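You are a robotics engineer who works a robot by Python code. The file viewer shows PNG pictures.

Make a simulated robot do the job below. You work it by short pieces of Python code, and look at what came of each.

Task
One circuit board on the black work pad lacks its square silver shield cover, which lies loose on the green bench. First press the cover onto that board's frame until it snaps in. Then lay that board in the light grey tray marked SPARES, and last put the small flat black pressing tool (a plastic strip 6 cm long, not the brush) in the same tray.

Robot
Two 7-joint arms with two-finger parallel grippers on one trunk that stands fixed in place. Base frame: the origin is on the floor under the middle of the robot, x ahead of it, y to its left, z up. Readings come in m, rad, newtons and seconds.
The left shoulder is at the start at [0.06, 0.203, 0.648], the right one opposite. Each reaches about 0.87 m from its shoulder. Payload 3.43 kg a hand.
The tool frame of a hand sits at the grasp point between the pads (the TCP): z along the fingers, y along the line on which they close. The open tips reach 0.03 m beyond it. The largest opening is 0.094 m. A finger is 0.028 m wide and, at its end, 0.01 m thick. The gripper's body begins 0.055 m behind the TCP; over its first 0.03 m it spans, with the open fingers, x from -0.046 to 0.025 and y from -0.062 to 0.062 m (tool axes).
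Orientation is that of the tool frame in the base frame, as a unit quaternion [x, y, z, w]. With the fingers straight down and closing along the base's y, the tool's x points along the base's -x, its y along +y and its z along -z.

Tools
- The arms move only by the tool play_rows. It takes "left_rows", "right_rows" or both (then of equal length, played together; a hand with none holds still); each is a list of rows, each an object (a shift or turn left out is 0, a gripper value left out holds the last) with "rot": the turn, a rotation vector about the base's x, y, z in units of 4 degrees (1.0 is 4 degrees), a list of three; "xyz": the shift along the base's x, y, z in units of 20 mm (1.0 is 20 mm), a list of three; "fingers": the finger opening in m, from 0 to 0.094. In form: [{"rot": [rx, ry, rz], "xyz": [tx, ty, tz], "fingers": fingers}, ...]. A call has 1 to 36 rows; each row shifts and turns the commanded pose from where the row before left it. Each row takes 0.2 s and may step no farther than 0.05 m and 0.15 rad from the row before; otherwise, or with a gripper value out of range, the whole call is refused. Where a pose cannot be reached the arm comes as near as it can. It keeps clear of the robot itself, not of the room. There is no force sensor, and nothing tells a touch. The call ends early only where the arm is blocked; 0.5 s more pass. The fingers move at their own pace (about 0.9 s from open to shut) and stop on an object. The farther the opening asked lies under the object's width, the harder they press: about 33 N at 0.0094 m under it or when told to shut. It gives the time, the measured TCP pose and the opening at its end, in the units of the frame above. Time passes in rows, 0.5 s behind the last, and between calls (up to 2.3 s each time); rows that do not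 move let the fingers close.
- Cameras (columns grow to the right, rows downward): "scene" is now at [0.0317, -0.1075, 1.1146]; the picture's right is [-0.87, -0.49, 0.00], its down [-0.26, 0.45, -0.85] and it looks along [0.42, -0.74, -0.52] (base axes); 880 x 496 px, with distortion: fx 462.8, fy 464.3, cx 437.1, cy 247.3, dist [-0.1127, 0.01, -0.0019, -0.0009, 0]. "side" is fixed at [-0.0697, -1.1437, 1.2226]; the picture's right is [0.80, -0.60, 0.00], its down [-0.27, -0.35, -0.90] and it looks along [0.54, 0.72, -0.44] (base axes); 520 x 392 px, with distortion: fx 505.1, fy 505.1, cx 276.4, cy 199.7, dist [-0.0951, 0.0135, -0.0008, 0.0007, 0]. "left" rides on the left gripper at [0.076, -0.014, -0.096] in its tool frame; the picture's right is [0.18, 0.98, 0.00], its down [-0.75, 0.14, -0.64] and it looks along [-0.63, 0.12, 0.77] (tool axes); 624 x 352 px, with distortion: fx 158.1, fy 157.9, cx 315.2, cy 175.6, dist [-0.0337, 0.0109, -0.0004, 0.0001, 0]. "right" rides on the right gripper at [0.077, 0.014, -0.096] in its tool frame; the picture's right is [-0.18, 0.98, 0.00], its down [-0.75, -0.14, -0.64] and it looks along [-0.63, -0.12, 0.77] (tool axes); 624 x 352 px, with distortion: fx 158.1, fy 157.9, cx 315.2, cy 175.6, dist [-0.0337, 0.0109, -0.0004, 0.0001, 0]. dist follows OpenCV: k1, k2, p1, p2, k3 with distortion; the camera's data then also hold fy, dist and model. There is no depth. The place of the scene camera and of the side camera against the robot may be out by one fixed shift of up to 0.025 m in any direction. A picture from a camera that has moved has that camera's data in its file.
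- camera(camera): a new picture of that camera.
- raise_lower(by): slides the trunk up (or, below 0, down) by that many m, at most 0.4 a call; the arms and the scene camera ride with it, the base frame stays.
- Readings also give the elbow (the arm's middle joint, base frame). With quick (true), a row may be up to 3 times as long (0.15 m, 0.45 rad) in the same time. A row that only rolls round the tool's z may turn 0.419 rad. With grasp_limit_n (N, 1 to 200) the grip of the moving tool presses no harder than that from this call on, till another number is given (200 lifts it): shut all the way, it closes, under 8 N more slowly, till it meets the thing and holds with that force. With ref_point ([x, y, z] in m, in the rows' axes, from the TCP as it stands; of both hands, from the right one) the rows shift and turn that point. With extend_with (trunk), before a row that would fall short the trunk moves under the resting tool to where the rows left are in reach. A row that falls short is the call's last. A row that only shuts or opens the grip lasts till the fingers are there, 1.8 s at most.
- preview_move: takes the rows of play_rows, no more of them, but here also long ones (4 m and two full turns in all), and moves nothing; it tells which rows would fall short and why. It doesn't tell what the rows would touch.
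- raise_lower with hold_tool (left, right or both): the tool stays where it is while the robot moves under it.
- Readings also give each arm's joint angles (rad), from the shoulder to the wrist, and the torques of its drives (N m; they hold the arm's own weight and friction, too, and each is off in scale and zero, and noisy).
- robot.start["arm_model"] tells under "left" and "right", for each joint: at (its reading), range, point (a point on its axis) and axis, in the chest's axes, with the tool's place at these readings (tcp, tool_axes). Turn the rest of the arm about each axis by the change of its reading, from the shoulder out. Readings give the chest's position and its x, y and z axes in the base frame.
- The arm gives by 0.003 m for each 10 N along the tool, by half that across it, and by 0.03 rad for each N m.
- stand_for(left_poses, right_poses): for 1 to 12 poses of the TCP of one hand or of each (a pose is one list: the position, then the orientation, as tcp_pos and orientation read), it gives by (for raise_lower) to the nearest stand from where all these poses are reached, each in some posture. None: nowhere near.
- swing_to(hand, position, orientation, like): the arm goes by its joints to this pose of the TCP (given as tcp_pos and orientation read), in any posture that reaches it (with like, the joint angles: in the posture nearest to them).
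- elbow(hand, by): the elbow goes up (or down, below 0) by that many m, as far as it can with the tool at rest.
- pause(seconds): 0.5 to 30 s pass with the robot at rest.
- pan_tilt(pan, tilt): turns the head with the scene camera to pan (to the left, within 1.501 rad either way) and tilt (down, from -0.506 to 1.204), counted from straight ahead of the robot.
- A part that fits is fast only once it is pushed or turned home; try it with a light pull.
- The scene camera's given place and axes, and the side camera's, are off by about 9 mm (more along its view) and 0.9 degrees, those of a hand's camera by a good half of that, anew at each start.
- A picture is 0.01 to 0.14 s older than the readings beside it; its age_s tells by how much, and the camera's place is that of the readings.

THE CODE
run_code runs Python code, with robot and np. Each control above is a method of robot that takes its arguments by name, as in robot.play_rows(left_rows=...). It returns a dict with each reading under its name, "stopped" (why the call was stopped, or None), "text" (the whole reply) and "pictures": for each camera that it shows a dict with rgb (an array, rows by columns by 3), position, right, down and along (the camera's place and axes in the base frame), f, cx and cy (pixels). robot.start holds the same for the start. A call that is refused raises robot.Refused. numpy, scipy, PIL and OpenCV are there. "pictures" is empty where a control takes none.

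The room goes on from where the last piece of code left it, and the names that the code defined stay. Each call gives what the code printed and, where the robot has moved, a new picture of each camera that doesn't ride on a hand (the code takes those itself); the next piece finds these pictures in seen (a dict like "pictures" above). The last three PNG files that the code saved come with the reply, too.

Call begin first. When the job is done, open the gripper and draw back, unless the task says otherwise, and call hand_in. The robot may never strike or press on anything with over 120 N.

Request:
begin()

```text
The code runs in /workdir/runs/start0.
time: 0.0
left_tcp_pos: [0.3077, -0.0557, 0.9397]
left_orientation: [0.0, 1.0, 0.001, 0.001]
left_finger_gap: 0.0941
left_joint angles: [-1.145, 0.421, -0.188, 1.012, -0.133, 2.0, 0.922]
left_joint torques: [-2.17, -8.08, 1.97, -4.44, -0.03, 0.02, 0.11]
left_elbow: [0.1391, 0.1587, 0.9778]
right_tcp_pos: [0.3014, -0.3366, 0.9399]
right_orientation: [0.0, 1.0, 0.002, -0.001]
right_finger_gap: 0.0941
right_joint angles: [0.426, -0.208, 0.435, 1.306, -0.288, 2.011, -0.124]
right_joint torques: [-1.82, -5.39, 2.3, -5.22, 0.05, -0.04, 0.04]
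right_elbow: [0.0337, -0.2925, 0.9804]
trunk travel left (down, up): [-0.203, 0.047]
chest position: [0.0012, 0.0002, 0.6468]
chest axes: [[1.0, 0.0002, -0.0013], [-0.0002, 1.0, 0.0011], [0.0013, -0.0011, 1.0]]
head pan, tilt: [-1.054, 0.546]
at 0 s; pictures: scene, side
```

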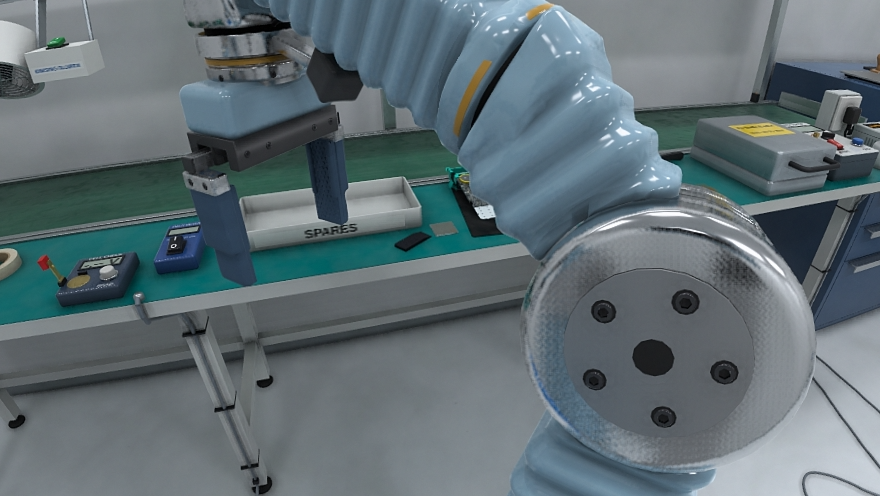

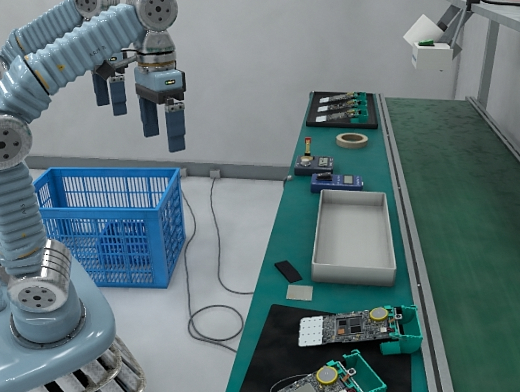

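```python
import numpy as np, cv2, os
from PIL import Image
print(robot.start.keys())
for k,v in robot.start.items():
    if k not in('pictures','text'): print(k,v)
for c,p in robot.start['pictures'].items():
    print(c,{k:(v if k!='rgb' else v.shape) for k,v in p.items()})
r=robot.camera(camera='right')
print(r.keys())
print(r['text'])
p=r['pictures']['right']
print({k:(v if k!='rgb' else v.shape) for k,v in p.items()})
Image.fromarray(p['rgb']).resize((1248,704),Image.LANCZOS).save('r.png')
Image.fromarray(robot.start['pictures']['side']['rgb']).resize((1560,1176),Image.LANCZOS).save('s.png')
print(os.getcwd(), os.listdir('.'))
```

```text
dict_keys(['stopped', 'text', 'time', 'left_tcp_pos', 'left_orientation', 'left_finger_gap', 'left_joint angles', 'left_joint torques', 'left_elbow', 'right_tcp_pos', 'right_orientation', 'right_finger_gap', 'right_joint angles', 'right_joint torques', 'right_elbow', 'trunk travel left (down, up)', 'chest position', 'chest axes', 'head pan, tilt', 'pictures', 'arm_model'])
stopped None
time 0.0
left_tcp_pos [0.3077, -0.0557, 0.9397]
left_orientation [0.0, 1.0, 0.001, 0.001]
left_finger_gap 0.0941
left_joint angles [-1.145, 0.421, -0.188, 1.012, -0.133, 2.0, 0.922]
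left_joint torques [-2.17, -8.08, 1.97, -4.44, -0.03, 0.02, 0.11]
left_elbow [0.1391, 0.1587, 0.9778]
right_tcp_pos [0.3014, -0.3366, 0.9399]
right_orientation [0.0, 1.0, 0.002, -0.001]
right_finger_gap 0.0941
right_joint angles [0.426, -0.208, 0.435, 1.306, -0.288, 2.011, -0.124]
right_joint torques [-1.82, -5.39, 2.3, -5.22, 0.05, -0.04, 0.04]
right_elbow [0.0337, -0.2925, 0.9804]
trunk travel left (down, up) [-0.203, 0.047]
chest position [0.0012, 0.0002, 0.6468]
chest axes [[1.0, 0.0002, -0.0013], [-0.0002, 1.0, 0.0011], [0.0013, -0.0011, 1.0]]
head pan, tilt [-1.054, 0.546]
arm_model {'left': {'at': [-1.14441, 0.4208, -0.18919, 1.01247, -0.13334, 1.99997, 0.92223], 'range': [[-2.25147, 2.25147], [-1.46608, 2.05949], [-2.56563, 2.56563], [0.03491, 2.56563], [-2.86234, 2.86234], [-2.00713, 2.00713], [-3.00197, 3.00197]], 'point': [[0.0594, 0.1478, -0.1511], [0.0592, 0.2035, 0.0009], [0.0765, 0.1999, 0.1024], [0.1365, 0.161, 0.3346], [0.1869, 0.1026, 0.4099], [0.3051, -0.0533, 0.5], [0.3052, -0.0534, 0.43]], 'axis': [[-0.0012, 0.3439, 0.939], [0.9106, 0.3884, -0.1411], [-0.1677, 0.0354, -0.9852], [0.8234, 0.5546, -0.1203], [-0.5487, 0.7239, -0.4183], [0.7968, 0.6042, 0.0004], [-0.0018, 0.0016, 1.0]], 'slides': [False, False, False, False, False, False, False], 'tcp': [0.3054, -0.0537, 0.295], 'tool_axes': [[-1.0, -0.0003, -0.0018], [-0.0003, 1.0, -0.0016], [0.0018, -0.0016, -1.0]]}, 'right': {'at': [0.42516, -0.20857, 0.43529, 1.30481, -0.2885, 2.01027, -0.12392], 'range': [[-2.25147, 2.25147], [-1.46608, 2.05949], [-2.56563, 2.56563], [0.03491, 2.56563], [-2.86234, 2.86234], [-2.00713, 2.00713], [-3.00197, 3.00197]], 'point': [[0.0594, -0.1468, -0.1508], [0.0592, -0.2021, 0.0014], [0.0396, -0.2283, 0.099], [0.0299, -0.2911, 0.3335], [0.1048, -0.311, 0.4084], [0.2981,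 -0.3352, 0.5004], [0.2982, -0.3351, 0.4304]], 'axis': [[0.0012, 0.3419, -0.9398], [0.4121, 0.8561, 0.312], [-0.1898, -0.2542, 0.9483], [-0.0021, 0.966, 0.2586], [0.8974, -0.1123, 0.4267], [0.1236, 0.9923, 0.0013], [0.0015, 0.0011, -1.0]], 'slides': [False, False, False, False, False, False, False], 'tcp': [0.2984, -0.3349, 0.2954], 'tool_axes': [[-1.0, 0.0, -0.0015], [0.0, 1.0, 0.0011], [0.0015, 0.0011, -1.0]]}}
scene {'position': array([ 0.0317, -0.1075,  1.1146]), 'right': array([-8.696e-01, -4.937e-01,  6.000e-04]), 'down': array([-0.2578,  0.4531, -0.8534]), 'along': array([ 0.4211, -0.7423, -0.5213]), 'f': 462.8, 'cx': 437.1, 'cy': 247.3, 'fy': 464.3, 'dist': array([-0.1127,  0.01  , -0.0019, -0.0009,  0.    ]), 'model': 'radial', 'age_s': 0.126, 'rgb': (496, 880, 3)}
right {'position': array([ 0.2242, -0.3243,  1.0358]), 'right': array([0.1831, 0.9831, 0.0025]), 'down': array([ 0.7542, -0.1421,  0.6412]), 'along': array([ 0.6307, -0.1155, -0.7674]), 'f': 158.1, 'cx': 315.2, 'cy': 175.6, 'fy': 157.9, 'dist': array([-0.0337,  0.0109, -0.0004,  0.0001,  0.    ]), 'model': 'radial', 'age_s': 0.134, 'rgb': (352, 624, 3)}
left {'position': array([ 0.2308, -0.0692,  1.0344]), 'right': array([-0.1847,  0.9828,  0.0012]), 'down': array([0.7544, 0.141 , 0.6411]), 'along': array([ 0.6299,  0.1194, -0.7674]), 'f': 158.1, 'cx': 315.2, 'cy': 175.6, 'fy': 157.9, 'dist': array([-0.0337,  0.0109, -0.0004,  0.0001,  0.    ]), 'model': 'radial', 'age_s': 0.132, 'rgb': (352, 624, 3)}
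side {'position': array([-0.0697, -1.1437,  1.2226]), 'right': array([ 0.7979, -0.6028,  0.    ]), 'down': array([-0.2653, -0.3512, -0.8979]), 'along': array([ 0.5413,  0.7164, -0.4402]), 'f': 505.1, 'cx': 276.4, 'cy': 199.7, 'fy': 505.1, 'dist': array([-0.0951,  0.0135, -0.0008,  0.0007,  0.    ]), 'model': 'radial', 'age_s': 0.14, 'rgb': (392, 520, 3)}
dict_keys(['stopped', 'text', 'taken', 'pictures'])
taken
{'position': array([ 0.2242, -0.3243,  1.0358]), 'right': array([0.1831, 0.9831, 0.0025]), 'down': array([ 0.7542, -0.1421,  0.6412]), 'along': array([ 0.6307, -0.1155, -0.7674]), 'f': 158.1, 'cx': 315.2, 'cy': 175.6, 'fy': 157.9, 'dist': array([-0.0337,  0.0109, -0.0004,  0.0001,  0.    ]), 'model': 'radial', 'age_s': 0.134, 'rgb': (352, 624, 3)}
/workdir/runs/start0 ['now.json', '.link', 'r.png', '.new', '.mark', 's.png', '.shown', 'printed.txt', 'pics']
at 0 s; pictures: r.png, s.png
```

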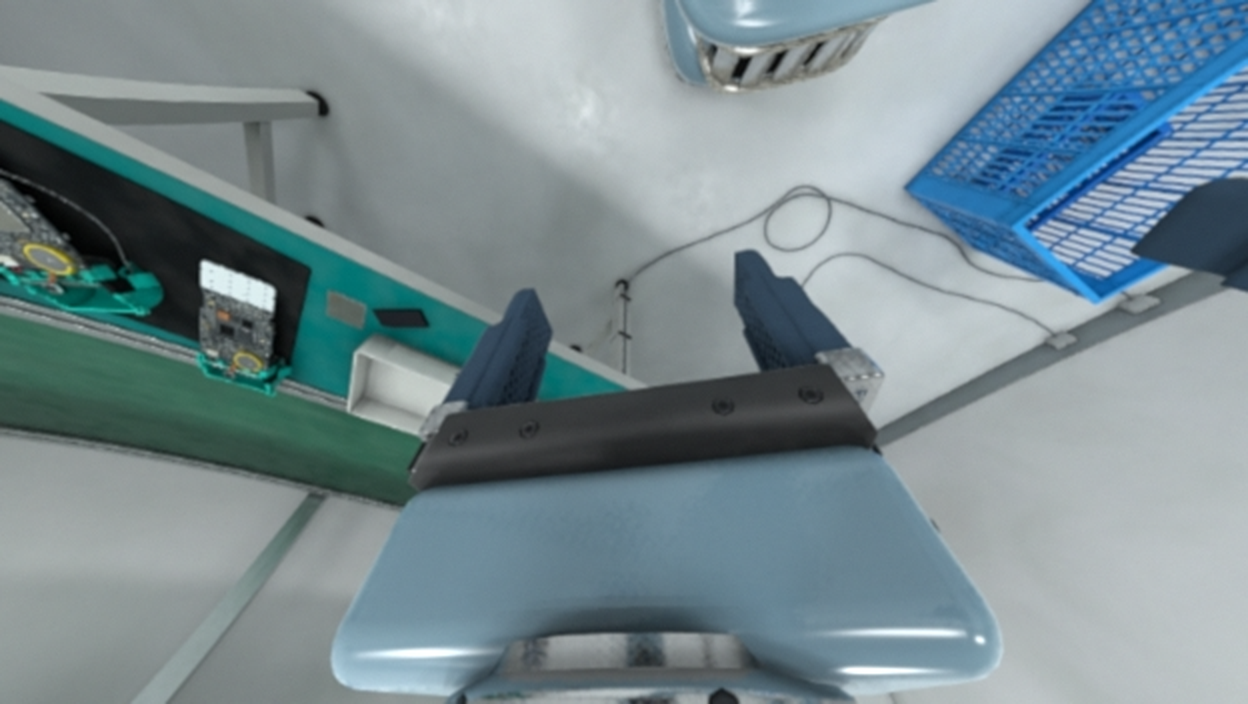

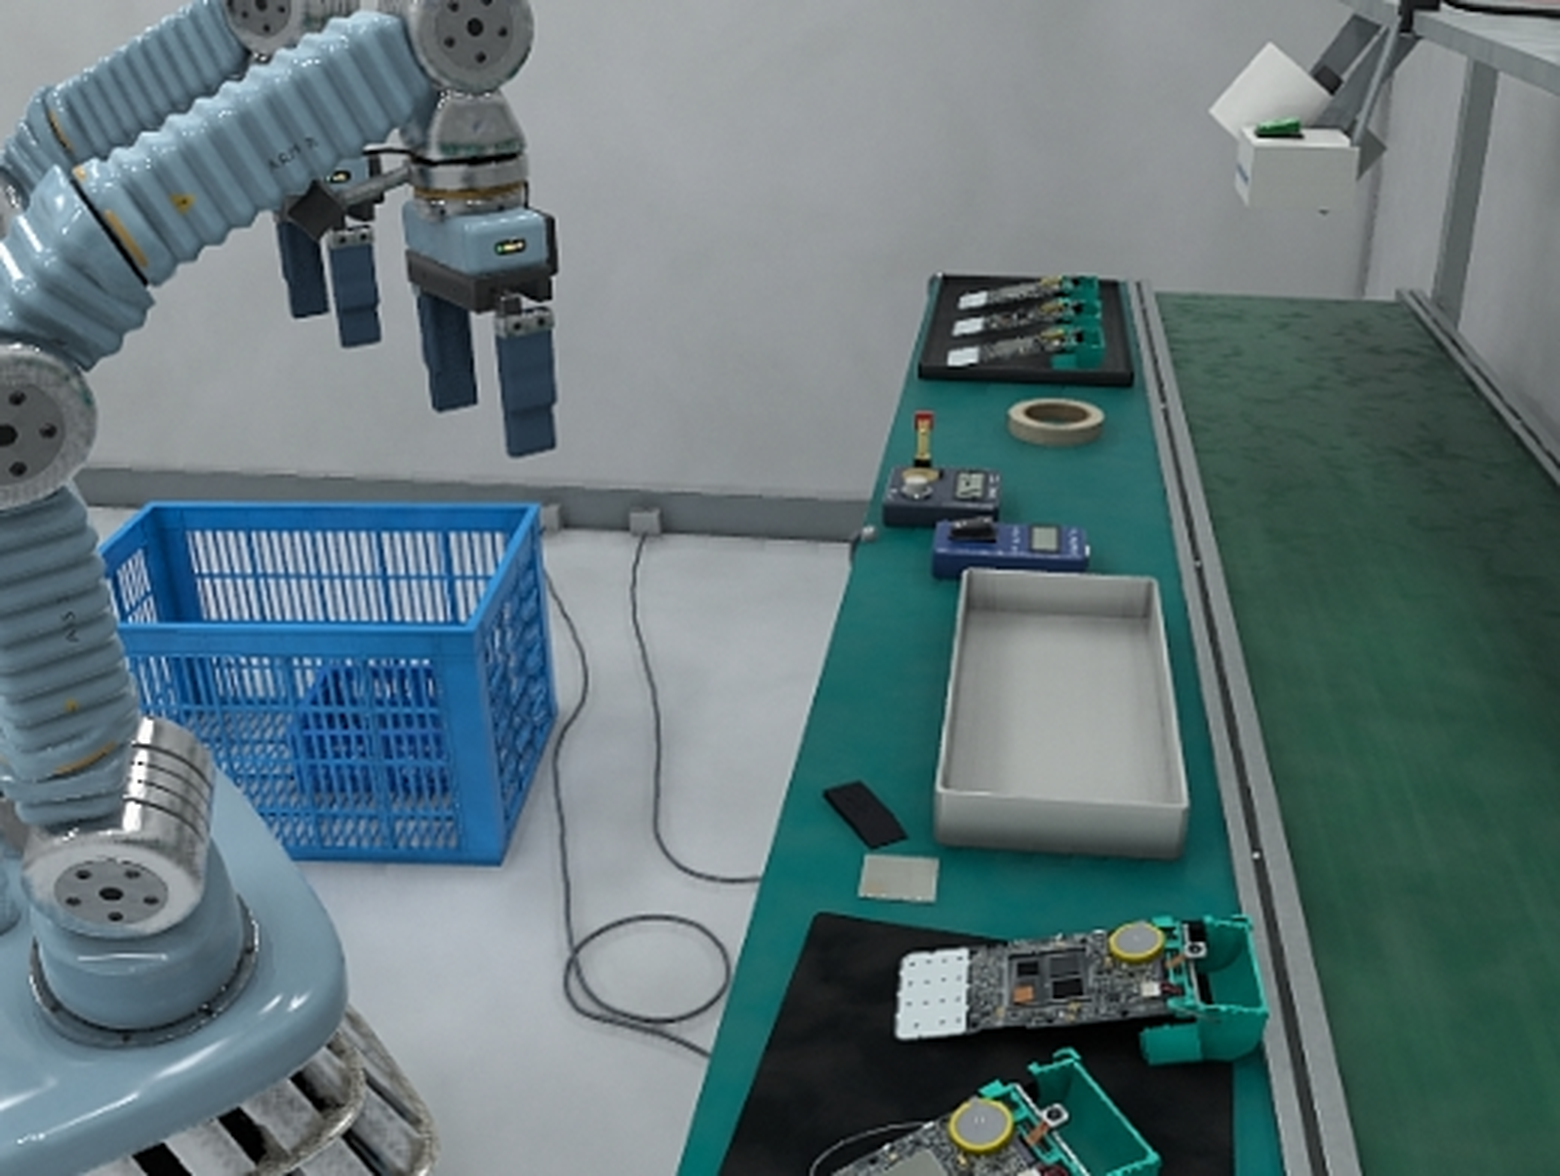

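```python
from scipy.spatial.transform import Rotation as Rot
def Kof(p): return np.array([[p['f'],0,p['cx']],[0,p.get('fy',p['f']),p['cy']],[0,0,1.]])
def Rof(p):
    R=np.stack([p['right'],p['down'],p['along']],1)
    u,s,vt=np.linalg.svd(R); return u@vt
def ray(p,uv):
    n=cv2.undistortPointsIter(np.array([[uv]],float),Kof(p),np.array(p['dist'],float),None,None,(3,100,1e-9))[0,0]
    d=Rof(p)@np.array([n[0],n[1],1.]); return np.array(p['position'],float), d/np.linalg.norm(d)
def proj(p,X):
    X=np.atleast_2d(X).astype(float); Xc=(X-p['position'])@Rof(p)
    uv,_=cv2.projectPoints(Xc,np.zeros(3),np.zeros(3),Kof(p),np.array(p['dist'],float)); return uv[:,0]
def tri(obs):
    A=np.zeros((3,3));b=np.zeros(3)
    rs=[ray(p,uv) for p,uv in obs]
    for o,d in rs:
        M=np.eye(3)-np.outer(d,d);A+=M;b+=M@o
    X=np.linalg.solve(A,b)
    return X,[round(float(np.linalg.norm(np.cross(X-o,d))),4) for o,d in rs]
def onz(p,uv,z):
    o,d=ray(p,uv); return o+d*(z-o[2])/d[2]
def crop(p,box,s,name,grid=0):
    im=p['rgb'] if isinstance(p,dict) else p
    x0,y0,x1,y1=box
    c=cv2.resize(np.ascontiguousarray(im[y0:y1,x0:x1]),None,fx=s,fy=s,interpolation=cv2.INTER_CUBIC)
    if grid:
        for x in range((x0//grid+1)*grid,x1,grid):
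            X=int((x-x0+.5)*s); cv2.line(c,(X,0),(X,8),(255,255,0),1); cv2.putText(c,str(x),(X-12,22),0,0.4,(255,255,0),1)
        for y in range((y0//grid+1)*grid,y1,grid):
            Y=int((y-y0+.5)*s); cv2.line(c,(0,Y),(8,Y),(255,255,0),1); cv2.putText(c,str(y),(10,Y+4),0,0.4,(255,255,0),1)
    if name: Image.fromarray(c).save(name)
    return c
P0=robot.start['pictures']
np.set_printoptions(precision=4,suppress=True)
print('cover',tri([(P0['scene'],(444,228.5)),(P0['side'],(299.5,292.7)),(P0['right'],(173,154.5))]))
print('tool',tri([(P0['scene'],(412,241)),(P0['side'],(288.3,271.5)),(P0['right'],(200.5,159))]))
print('buzzer',tri([(P0['side'],(378.5,314)),(P0['right'],(124,181))]))
print('frame',tri([(P0['side'],(349,325.5)),(P0['right'],(117,162))]))
crop(P0['scene'],(200,140,560,300),4,'a.png',20)
```

```text
cover (array([ 0.3397, -0.6616,  0.7552]), [0.0078, 0.0012, 0.0078])
tool (array([ 0.3617, -0.6063,  0.7559]), [0.0055, 0.0017, 0.0053])
buzzer (array([ 0.3738, -0.7895,  0.777 ]), [0.0006, 0.0006])
frame (array([ 0.3332, -0.773 ,  0.7658]), [0.0016, 0.0016])
at 0 s; pictures: a.png
```

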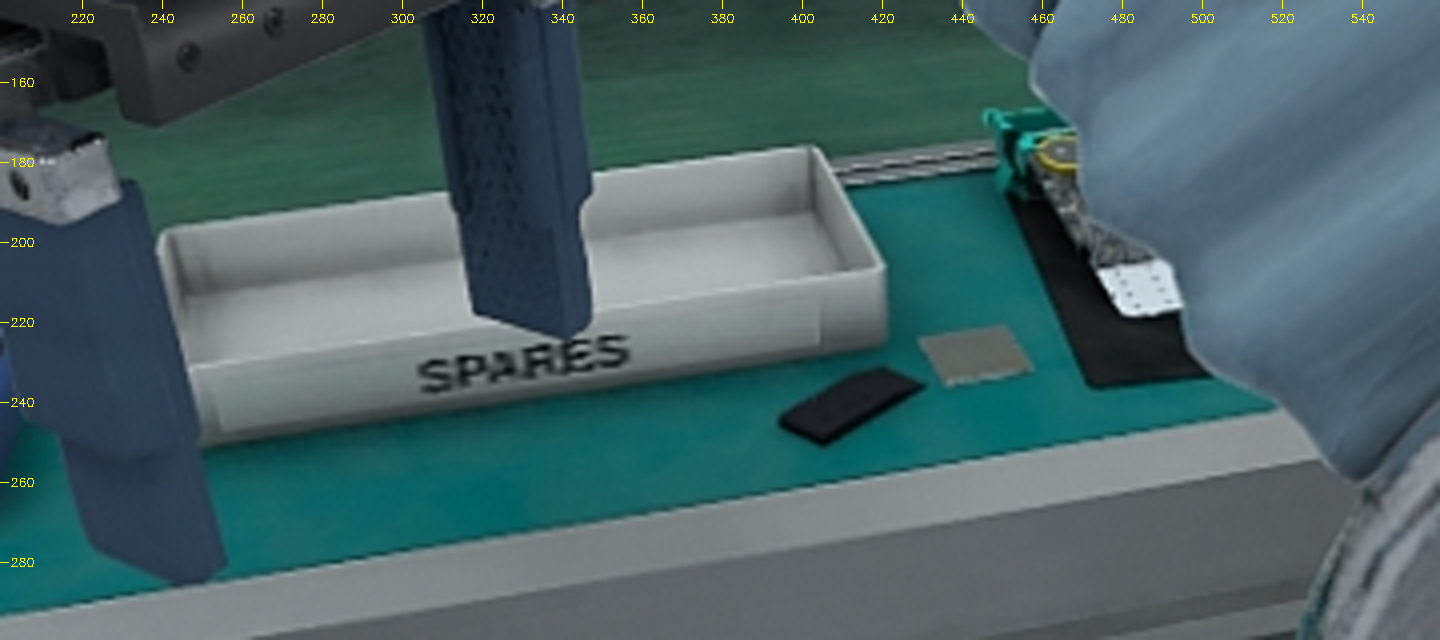

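```python
R0=np.diag([-1.,1,-1])
def Rt(yaw,lean=0,roll=0):
    return Rot.from_euler('z',yaw,degrees=True).as_matrix()@Rot.from_euler('y',-lean,degrees=True).as_matrix()@Rot.from_euler('x',roll,degrees=True).as_matrix()@R0
def q(R): return Rot.from_matrix(R).as_quat().tolist()
zb=0.752
s=P0['side']
for n,uv in dict(edge1=(226,391),edge2=(288,178),trayA=(311.5,278),trayB=(394,285),keyA=(298.5,346),keyB=(301,318),c1=(288.3,284.7),c2=(313,286),c3=(312,300.3),c4=(286.3,298.7),pad=(272.7,304)).items():
    print(n,onz(s,uv,zb))
for n,uv in dict(trayA=(312,263),trayB=(396,268),trayC=(386,193),trayD=(321,190)).items():
    print(n,onz(s,uv,zb+0.035))
for pos in ([0.34,-0.66,0.785],[0.333,-0.773,0.795],[0.333,-0.773,0.85]):
  for yaw in (-37,):
    for lean in (0,10,20):
        r=robot.stand_for(right_poses=[pos+q(Rt(yaw,lean))])
        print(pos,yaw,lean,r['text'])
```

```text
edge1 [ 0.1449 -0.7589  0.752 ]
edge2 [ 0.5994 -0.3027  0.752 ]
trayA [ 0.3813 -0.6406  0.752 ]
trayB [ 0.4725 -0.7349  0.752 ]
keyA [ 0.2645 -0.7504  0.752 ]
keyB [ 0.3042 -0.7075  0.752 ]
c1 [ 0.3401 -0.6324  0.752 ]
c2 [ 0.3689 -0.6587  0.752 ]
c3 [ 0.3438 -0.6855  0.752 ]
c4 [ 0.3153 -0.6589  0.752 ]
pad [ 0.2911 -0.6569  0.752 ]
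trayA [ 0.3748 -0.6476  0.787 ]
trayB [ 0.4688 -0.7372  0.787 ]
trayC [ 0.6613 -0.5438  0.787 ]
trayD [ 0.5657 -0.4537  0.787 ]
[0.34, -0.66, 0.785] -37 0 by: None
[0.34, -0.66, 0.785] -37 10 by: 0.0
[0.34, -0.66, 0.785] -37 20 by: 0.0
[0.333, -0.773, 0.795] -37 0 by: None
[0.333, -0.773, 0.795] -37 10 by: None
[0.333, -0.773, 0.795] -37 20 by: None
[0.333, -0.773, 0.85] -37 0 by: None
[0.333, -0.773, 0.85] -37 10 by: None
[0.333, -0.773, 0.85] -37 20 by: None
at 0 s; pictures: scene, side
```

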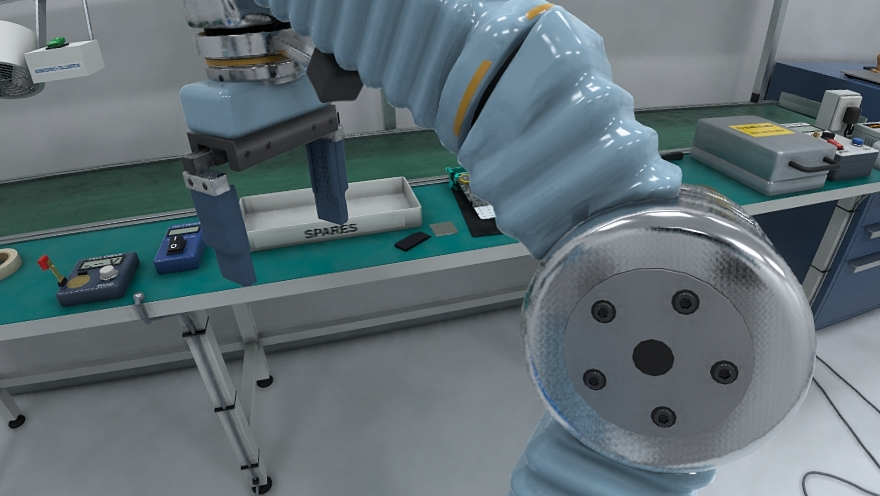

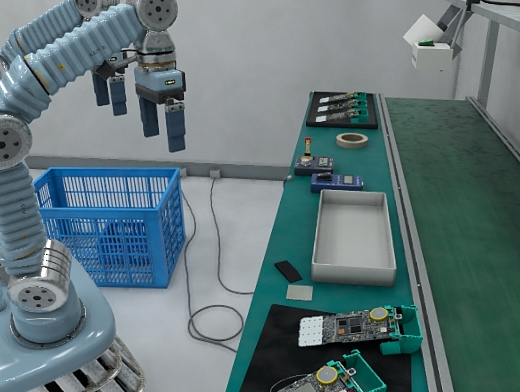

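```python
AM=robot.start['arm_model']['right']
def fk(qj,chest=np.array([0.0012,0.0002,0.6468])):
    T=np.eye(4); pts=[]
    for i in range(7):
        a=np.array(AM['axis'][i]);a=a/np.linalg.norm(a);p=np.array(AM['point'][i])
        pts.append((T@np.r_[p,1])[:3]+chest)
        R=Rot.from_rotvec(a*(qj[i]-AM['at'][i])).as_matrix()
        M=np.eye(4);M[:3,:3]=R;M[:3,3]=p-R@p
        T=T@M
    return (T@np.r_[AM['tcp'],1])[:3]+chest, T[:3,:3]@np.array(AM['tool_axes']).T, pts
import time
t=time.time()
for pos in ([0.34,-0.66,0.785],[0.333,-0.773,0.795],[0.333,-0.773,0.83]):
  for yaw in (-37,-45,-64):
    print(pos,yaw,[(lean,robot.stand_for(right_poses=[pos+q(Rt(yaw,lean))])['text'][4:]) for lean in (0,5,10,15,20,25,30,35,40,50)])
print(time.time()-t)
```

```text
[0.34, -0.66, 0.785] -37 [(0, 'None'), (5, '0.0'), (10, '0.0'), (15, '0.0'), (20, '0.0'), (25, '0.0'), (30, '0.0'), (35, '0.0'), (40, '0.0'), (50, '0.0')]
[0.34, -0.66, 0.785] -45 [(0, 'None'), (5, '0.0'), (10, '0.0'), (15, '0.0'), (20, '0.0'), (25, '0.0'), (30, '0.0'), (35, '0.0'), (40, '0.0'), (50, '0.0')]
[0.34, -0.66, 0.785] -64 [(0, 'None'), (5, '0.0'), (10, '0.0'), (15, '0.0'), (20, '0.0'), (25, '0.0'), (30, '0.0'), (35, '0.0'), (40, '0.0'), (50, '0.0')]
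[0.333, -0.773, 0.795] -37 [(0, 'None'), (5, 'None'), (10, 'None'), (15, 'None'), (20, 'None'), (25, 'None'), (30, 'None'), (35, '0.0'), (40, '0.0'), (50, '0.0')]
[0.333, -0.773, 0.795] -45 [(0, 'None'), (5, 'None'), (10, 'None'), (15, 'None'), (20, 'None'), (25, 'None'), (30, '0.0'), (35, '0.0'), (40, '0.0'), (50, '0.0')]
[0.333, -0.773, 0.795] -64 [(0, 'None'), (5, 'None'), (10, 'None'), (15, 'None'), (20, 'None'), (25, 'None'), (30, '0.0'), (35, '0.0'), (40, '0.0'), (50, '0.0')]
[0.333, -0.773, 0.83] -37 [(0, 'None'), (5, 'None'), (10, 'None'), (15, 'None'), (20, 'None'), (25, 'None'), (30, 'None'), (35, 'None'), (40, '0.0'), (50, '0.0')]
[0.333, -0.773, 0.83] -45 [(0, 'None'), (5, 'None'), (10, 'None'), (15, 'None'), (20, 'None'), (25, 'None'), (30, 'None'), (35, '0.0'), (40, '0.0'), (50, '0.0')]
[0.333, -0.773, 0.83] -64 [(0, 'None'), (5, 'None'), (10, 'None'), (15, 'None'), (20, 'None'), (25, 'None'), (30, 'None'), (35, '0.0'), (40, '0.0'), (50, '0.0')]
6.082955360412598
at 0 s; pictures: scene, side
```

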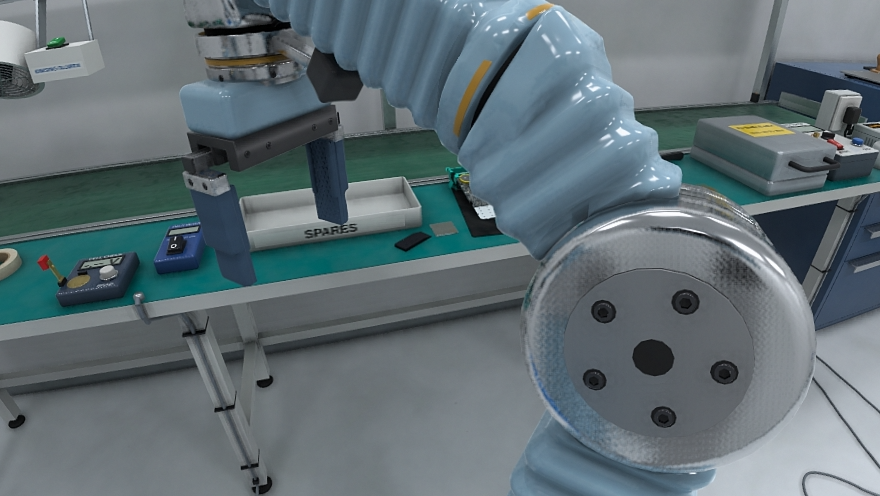

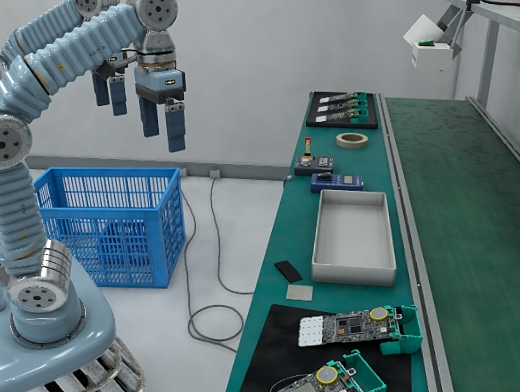

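```python
from scipy.optimize import least_squares
FL=np.diag([-1.,-1,1])
def Rf(yaw,lean=0,roll=0): return Rt(yaw,lean,roll)@FL
rng_=np.array(AM['range'])
def ik(pos,R,q0,chz=0.6468,w=0.003):
    def f(x):
        p,Rr,_=fk(x,np.array([0.0012,0.0002,chz]))
        return np.r_[p-pos,0.2*Rot.from_matrix(Rr@R.T).as_rotvec(),w*(x-q0)*np.array([1,1,1,1,1,1,.1])]
    s=least_squares(f,np.clip(q0,rng_[:,0]+.02,rng_[:,1]-.02),bounds=(rng_[:,0]+.01,rng_[:,1]-.01))
    return s.x,np.linalg.norm(s.fun[:3]),np.linalg.norm(s.fun[3:6])/0.2
q0=np.array(AM['at'])
for pos in ([0.28,-0.58,0.90],[0.33,-0.65,0.785],[0.32,-0.76,0.795],[0.5,-0.58,0.82]):
  for yaw in (-45,):
    for lean in (20,35):
        x,e,er=ik(np.array(pos),Rt(yaw,lean),q0,0.69)
        print(pos,yaw,lean,x.round(2),round(e,4),round(er,3),fk(x,np.array([0.0012,0.0002,.69]))[2][3])
```

```text
[0.28, -0.58, 0.9] -45 20 [ 0.71 -0.23 -0.05  1.43 -0.25  1.33 -0.04] 0.0 0.0 [ 0.0273 -0.2949  1.022 ]
[0.28, -0.58, 0.9] -45 35 [ 0.63 -0.38 -0.11  1.67 -0.3   1.    0.  ] 0.0 0.0 [-0.0187 -0.2667  1.021 ]
[0.33, -0.65, 0.785] -45 20 [ 0.89  0.01 -0.01  1.48 -0.18  1.03 -0.12] 0.0 0.0 [ 0.0856 -0.3492  1.0024]
[0.33, -0.65, 0.785] -45 35 [ 0.83 -0.11 -0.09  1.72 -0.14  0.66 -0.16] 0.0001 0.001 [ 0.0553 -0.3198  1.0157]
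[0.32, -0.76, 0.795] -45 20 [ 1.12  0.33  0.1   0.91 -0.11  1.27 -0.3 ] 0.0 0.0 [ 0.1258 -0.4298  0.9421]
[0.32, -0.76, 0.795] -45 35 [ 1.09  0.15 -0.02  1.27  0.09  0.84 -0.43] 0.0 0.0 [ 0.0998 -0.3894  0.9784]
[0.5, -0.58, 0.82] -45 20 [ 0.64  0.3   0.25  1.09 -0.51  1.29  0.35] 0.0 0.0 [ 0.1735 -0.3796  0.9647]
[0.5, -0.58, 0.82] -45 35 [ 0.66  0.14  0.23  1.41 -0.62  0.89  0.48] 0.0 0.0 [ 0.1301 -0.3575  0.9914]
at 0 s; pictures: none, as the robot has not moved
```

```python
ST={}
def upd(r,show=True):
    if 'right_tcp_pos' in r:
        ST['p']=np.array(r['right_tcp_pos'],float); ST['R']=Rot.from_quat(r['right_orientation']).as_matrix(); ST['r']=r
        if show: print('t',r.get('time'),'stop',r['stopped'],'p',ST['p'],'z',ST['R'][:,2],'y',ST['R'][:,1],'gap',r['right_finger_gap'],'\n   q',r['right_joint angles'],'tau',r['right_joint torques'],'chz',r['chest position'][2])
    return r
def mkrows(p0,Ra,p1,Rb,step=0.02,astep=0.1,fingers=None,nmin=1):
    dp=np.array(p1)-p0; rv=Rot.from_matrix(Rb@Ra.T).as_rotvec()
    n=max(nmin,int(np.ceil(np.linalg.norm(dp)/step)),int(np.ceil(np.linalg.norm(rv)/astep)))
    rows=[]
    for i in range(n):
        d={'xyz':(dp/n/0.02).tolist(),'rot':(np.degrees(rv)/n/4).tolist()}
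        if fingers is not None: d['fingers']=fingers
        rows.append(d)
    return rows
def play(rows,show=True,**kw):
    for i in range(0,len(rows),36):
        r=upd(robot.play_rows(right_rows=rows[i:i+36],**kw),show)
        if r['stopped']: print(r['text']); break
    return r
def goto(p,R=None,step=0.02,astep=0.1,fingers=None,show=True,**kw):
    R=ST['R'] if R is None else R
    return play(mkrows(ST['p'],ST['R'],p,R,step,astep,fingers),show,**kw)
def prev(p,R=None):
    R=ST['R'] if R is None else R
    r=robot.preview_move(right_rows=mkrows(ST['p'],ST['R'],p,R,0.04,0.14)); print(r['text'])
def cam(c): return robot.camera(camera=c)['pictures'][c]
r=upd(robot.raise_lower(by=0.045))
print(r['text'])
prev([0.28,-0.60,0.92],Rt(-45,10))
prev([0.32,-0.76,0.80],Rt(-40,20))
prev([0.32,-0.76,0.80],Rt(-40,10))
```

```text
t 1.1 stop None p [ 0.3003 -0.3365  0.9856] z [-0.002  0.004 -1.   ] y [0.    1.    0.004] gap 0.0941 
   q [0.422, -0.204, 0.435, 1.3, -0.29, 2.014, -0.122] tau [-2.15, -5.52, 2.52, -5.4, 0.04, 0.03, 0.05] chz 0.6913
time: 1.1
left_tcp_pos: [0.3083, -0.0551, 0.9842]
left_orientation: [0.0, 1.0, 0.001, 0.0]
left_finger_gap: 0.0941
left_joint angles: [-1.145, 0.422, -0.19, 1.012, -0.133, 2.0, 0.922]
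left_joint torques: [-2.47, -7.92, 2.01, -4.6, -0.04, 0.08, 0.15]
left_elbow: [0.1368, 0.1595, 1.024]
right_tcp_pos: [0.3003, -0.3365, 0.9856]
right_orientation: [0.0, 1.0, 0.002, -0.001]
right_finger_gap: 0.0941
right_joint angles: [0.422, -0.204, 0.435, 1.3, -0.29, 2.014, -0.122]
right_joint torques: [-2.15, -5.52, 2.52, -5.4, 0.04, 0.03, 0.05]
right_elbow: [0.0304, -0.2902, 1.0269]
trunk travel left (down, up): [-0.248, 0.002]
chest position: [0.0008, -0.0014, 0.6913]
chest axes: [[1.0, 0.0, -0.0014], [0.0, 1.0, 0.0011], [0.0014, -0.0011, 1.0]]
head pan, tilt: [-1.054, 0.546]
every row is in reach
every row is in reach
every row is in reach
at 1 s; pictures: scene, side
```

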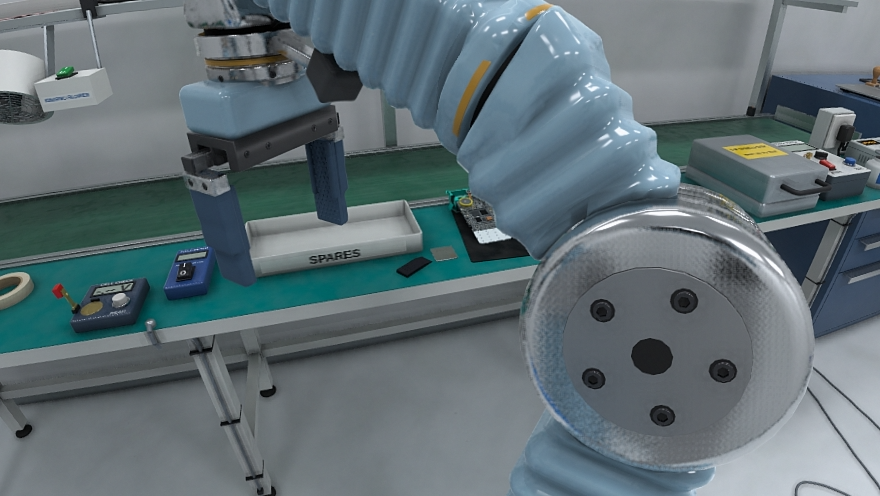

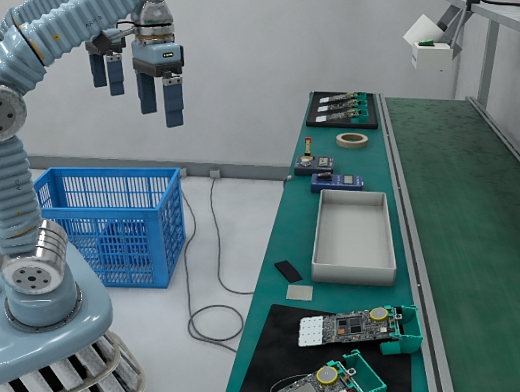

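```python
PIC={}
PIC['scene1']=seen['scene']; PIC['side1']=seen['side']
prev([0.33,-0.65,0.89],Rt(-45,8))
goto([0.31,-0.55,0.93],Rt(-40,8),step=0.03)
goto([0.33,-0.65,0.89],Rt(-45,8),step=0.02)
p=cam('right'); PIC['r1']=p
crop(p,(0,0,624,352),2.5,'a.png',20);
```

```text
every row is in reach
t 3.2 stop None p [ 0.3118 -0.5507  0.9297] z [ 0.1054 -0.0895 -0.9904] y [ 0.6442  0.7649 -0.0005] gap 0.0941 
   q [0.66, -0.058, 0.056, 1.131, -0.295, 1.712, -0.016] tau [-2.62, -10.1, 2.54, -5.57, -0.04, -0.26, 0.08] chz 0.6913
t 5.6 stop None p [ 0.3281 -0.6499  0.8916] z [ 0.0974 -0.0985 -0.9904] y [ 0.706   0.7082 -0.001 ] gap 0.0941 
   q [0.775, 0.215, -0.056, 0.799, -0.213, 1.719, -0.138] tau [-3.03, -13.78, 1.57, -6.04, 0.09, -0.12, 0.01] chz 0.6913
at 6 s; pictures: scene, side, a.png
```

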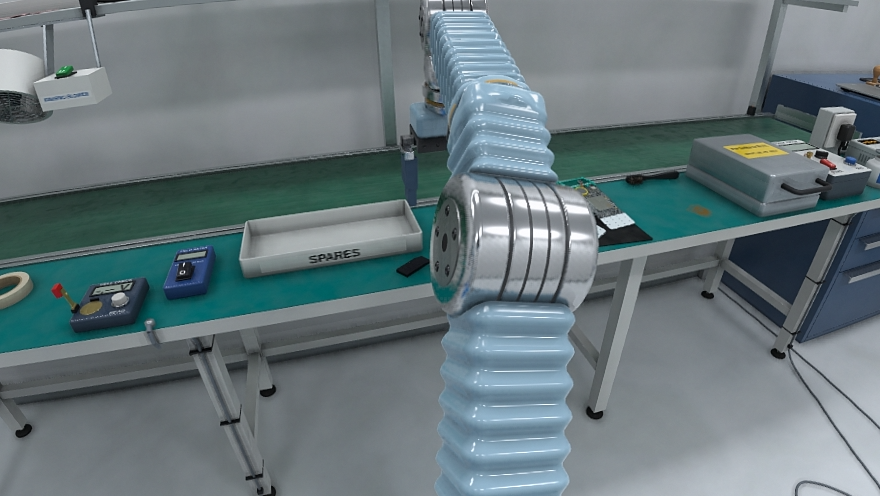

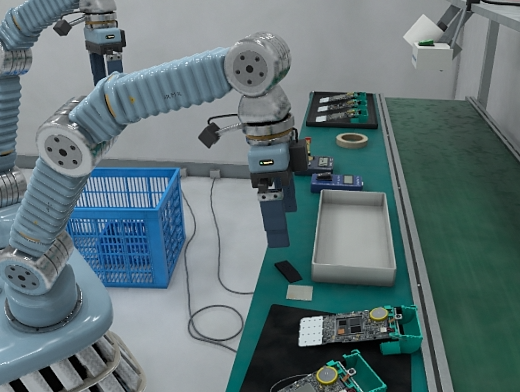

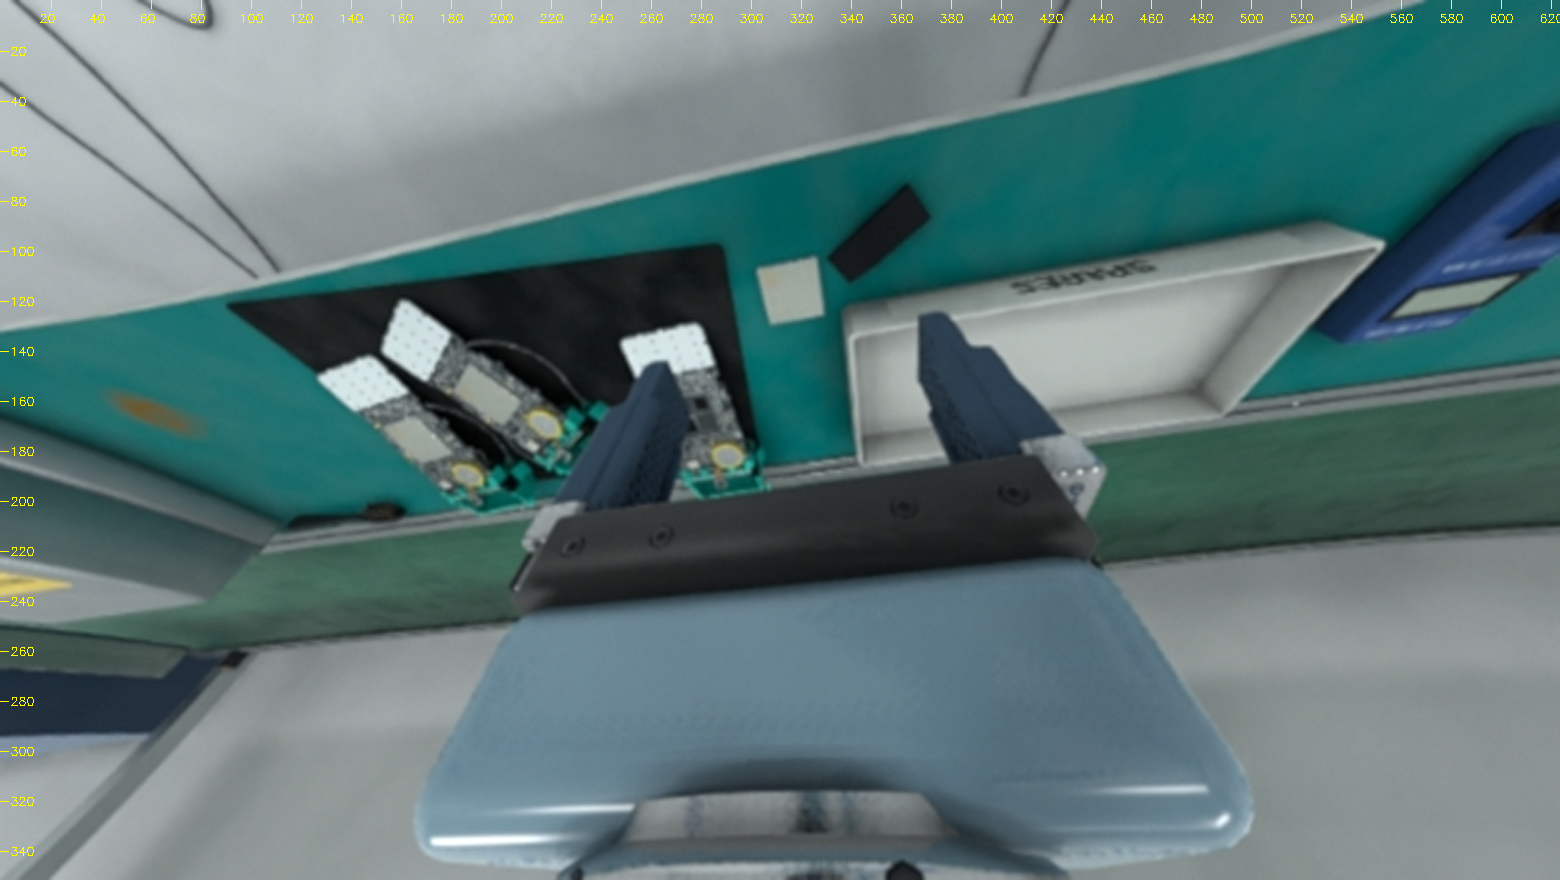

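```python
CMD={'p':np.array([0.3289,-0.6497,0.8903]),'R':Rt(-45,8)}
LOG=[]
def cgo(p,R=None,step=0.02,astep=0.1,fingers=None,show=True,nmin=1,**kw):
    R=CMD['R'] if R is None else R
    p=np.array(p,float)
    r=play(mkrows(CMD['p'],CMD['R'],p,R,step,astep,fingers,nmin),False,**kw)
    CMD['p']=p;CMD['R']=R
    e=ST['p']-p; er=np.degrees(Rot.from_matrix(ST['R']@R.T).as_rotvec())
    LOG.append((p,R,ST['p'],ST['R'],r['right_joint angles'],r['right_joint torques'],r['chest position']))
    if show: print('t',r['time'],r['stopped'],'cmd',p,'err mm',(e*1000).round(1),'deg',er.round(2),'gap',r['right_finger_gap'],'q',r['right_joint angles'],'tau',r['right_joint torques'],'ch',r['chest position'][2])
    return r
VIEWS=[]
def view(name=None):
    p=cam('right'); p['cmdp']=CMD['p'].copy(); p['cmdR']=CMD['R'].copy(); p['mp']=ST['p'].copy(); p['mR']=ST['R'].copy(); p['r']={k:v for k,v in ST['r'].items() if k not in('pictures','text')}
    VIEWS.append(p); return p
view()
cgo([0.345,-0.665,0.85],Rt(-45,3)); view()
for pos,R in [([0.33,-0.72,0.85],Rt(-45,12)),([0.335,-0.775,0.85],Rt(-45,25))]:
    r=robot.preview_move(right_rows=mkrows(CMD['p'],CMD['R'],pos,R,0.04,0.14)); print(r['text'])
    if 'every row' in r['text']:
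        cgo(pos,R); view()
ims=[crop(v,(200,40,440,220),3,None,20) for v in VIEWS]
while len(ims)<4: ims.append(ims[-1])
Image.fromarray(np.vstack([np.hstack(ims[:2]),np.hstack(ims[2:4])])).save('a.png')
```

```text
t 6.6 None cmd [ 0.345 -0.665  0.85 ] err mm [-1.4  1.2 -0.4] deg [-0.05  0.17  0.07] gap 0.0941 q [0.791, 0.332, -0.068, 0.735, -0.204, 1.749, -0.143] tau [-3.05, -15.95, 1.31, -6.36, -0.05, 0.0, 0.0] ch 0.6908
every row is in reach
t 7.7 None cmd [ 0.33 -0.72  0.85] err mm [-2.7  2.1  0.2] deg [0.12 0.02 0.08] gap 0.0941 q [0.913, 0.361, -0.073, 0.654, -0.119, 1.627, -0.255] tau [-3.42, -17.36, 0.89, -5.81, 0.01, -0.33, 0.07] ch 0.6908
every row is in reach
t 8.8 None cmd [ 0.335 -0.775  0.85 ] err mm [-2.5  1.4 -1.8] deg [0.11 0.07 0.07] gap 0.0941 q [1.016, 0.389, -0.051, 0.637, -0.01, 1.393, -0.332] tau [-3.22, -17.87, 1.23, -6.21, 0.11, -0.57, 0.08] ch 0.6908
at 9 s; pictures: scene, side, a.png
```

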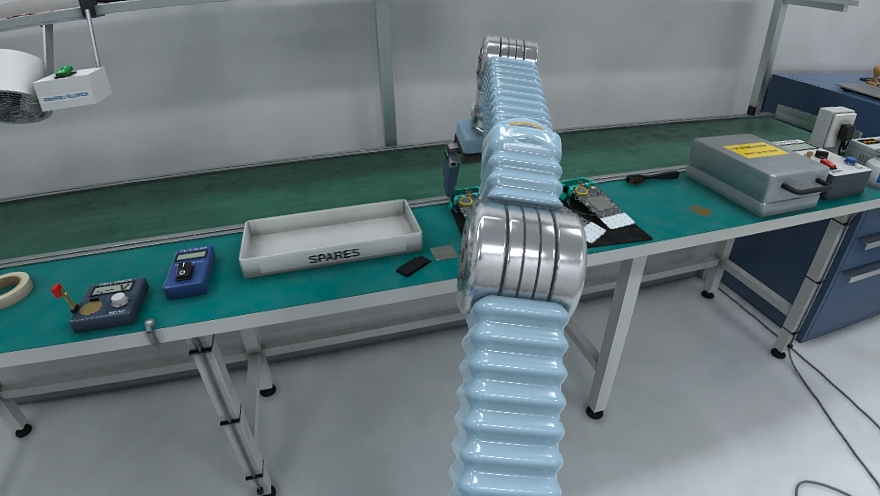

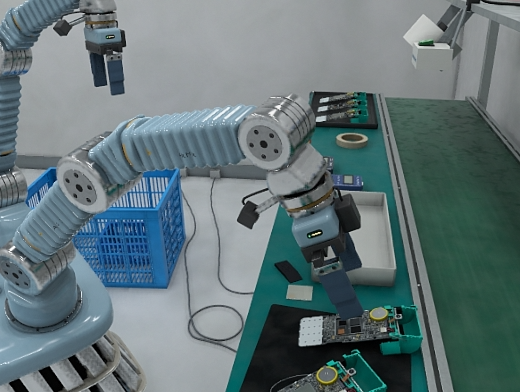

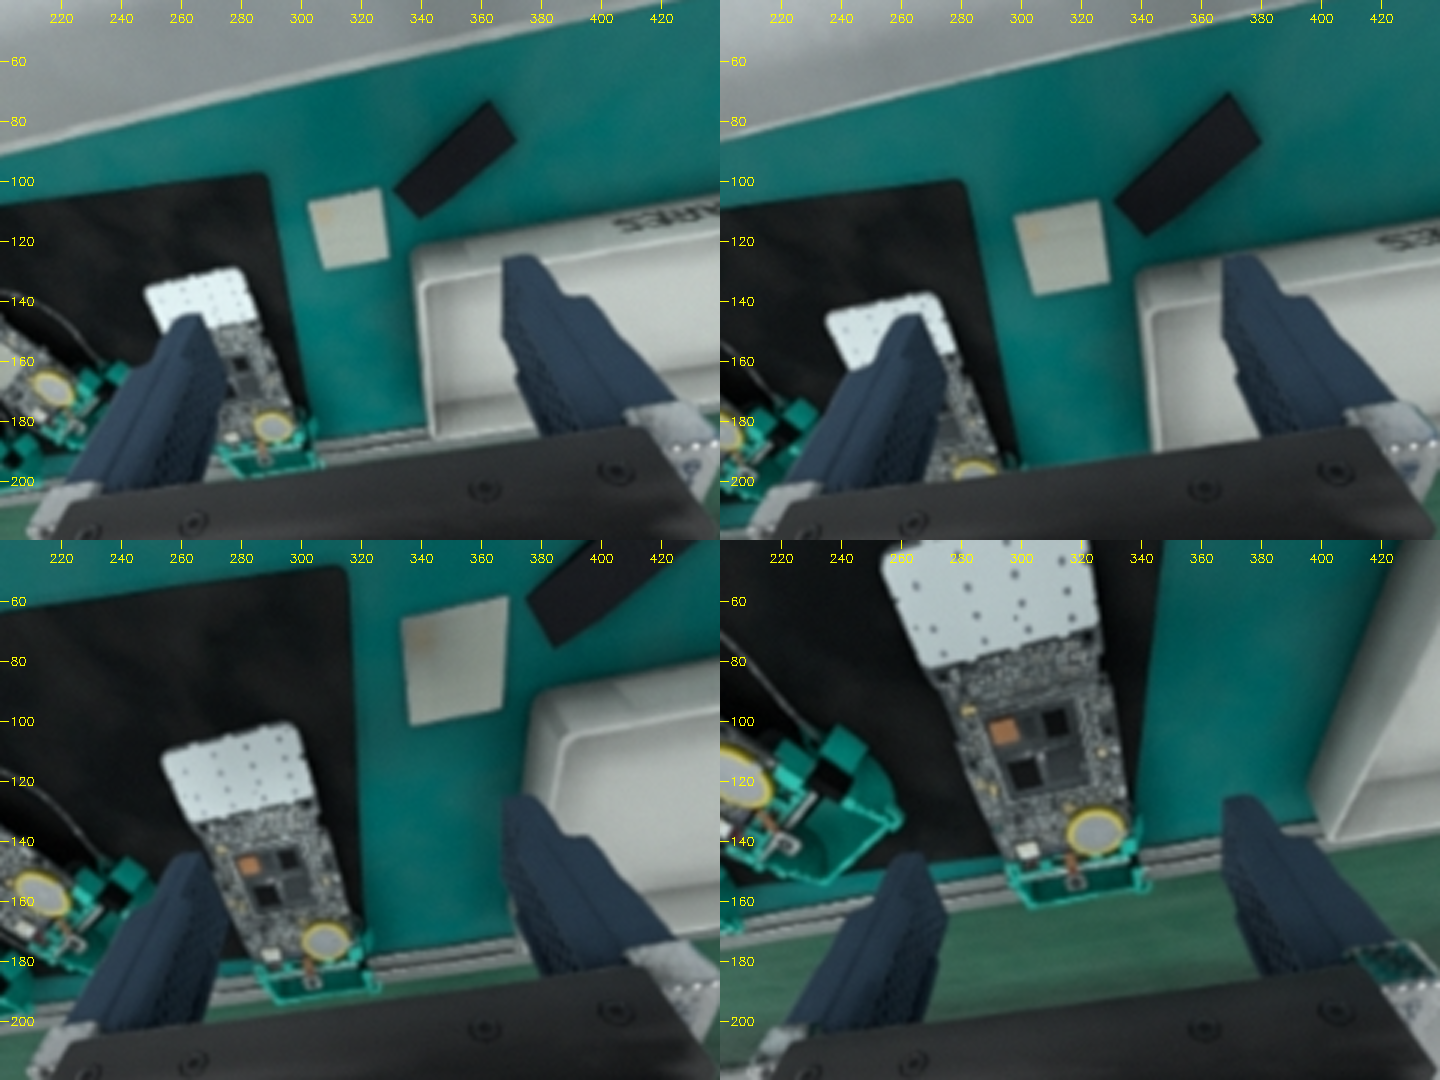

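```python
def safe(pos,R,**kw):
    r=robot.preview_move(right_rows=mkrows(CMD['p'],CMD['R'],pos,R,0.04,0.14))
    if 'every row is in reach' in r['text']:
        cgo(pos,R,**kw); return True
    print('NOT',pos,r['text']); return False
for pos,R in [([0.335,-0.775,0.825],Rt(-45,17)),([0.30,-0.76,0.85],Rt(-20,15,-10)),([0.33,-0.72,0.85],Rt(-90,10,5)),([0.36,-0.62,0.85],Rt(-90,0,0)),([0.32,-0.66,0.85],Rt(0,0,0))]:
    if safe(pos,R): view()
ims=[crop(v,(180,0,460,220),2.2,None,20) for v in VIEWS[4:]]
while len(ims)<6: ims.append(ims[-1])
Image.fromarray(np.vstack([np.hstack(ims[:3]),np.hstack(ims[3:6])])).save('a.png')
crop(VIEWS[4],(250,50,370,170),10,'b.png',10);
```

```text
t 9.7 None cmd [ 0.335 -0.775  0.825] err mm [-1.2  0.2 -2.1] deg [-0.17 -0.22  0.18] gap 0.0941 q [1.014, 0.572, -0.068, 0.346, -0.037, 1.627, -0.328] tau [-2.79, -19.34, 1.07, -6.12, 0.25, -0.34, 0.04] ch 0.6908
t 11.1 None cmd [ 0.3  -0.76  0.85] err mm [-1.4 -0.9  3. ] deg [-0.31 -0.02  0.29] gap 0.0941 q [1.03, 0.36, -0.047, 0.649, -0.096, 1.504, -0.761] tau [-2.37, -17.28, 1.14, -6.16, 0.03, -0.45, 0.01] ch 0.6908
t 14.0 None cmd [ 0.33 -0.72  0.85] err mm [-0.5  1.4  1.6] deg [0.01 0.37 0.02] gap 0.0941 q [0.812, 0.391, -0.22, 0.618, -0.124, 1.648, 0.511] tau [-2.84, -16.46, 0.9, -6.14, 0.11, -0.23, -0.01] ch 0.6908
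t 15.7 None cmd [ 0.36 -0.62  0.85] err mm [-0.2  0.2  0. ] deg [-0.16  0.16  0.32] gap 0.0941 q [0.597, 0.267, -0.197, 0.881, -0.199, 1.74, 0.724] tau [-3.04, -13.98, 1.29, -6.33, 0.13, 0.05, 0.0] ch 0.6908
t 19.4 None cmd [ 0.32 -0.66  0.85] err mm [-2.6  0.2  2.7] deg [0.34 0.11 0.11] gap 0.0941 q [0.878, 0.297, 0.019, 0.771, -0.236, 1.798, -0.948] tau [-2.93, -15.26, 1.51, -6.1, -0.04, 0.05, 0.03] ch 0.6906
at 19 s; pictures: scene, side, a.png, b.png
```

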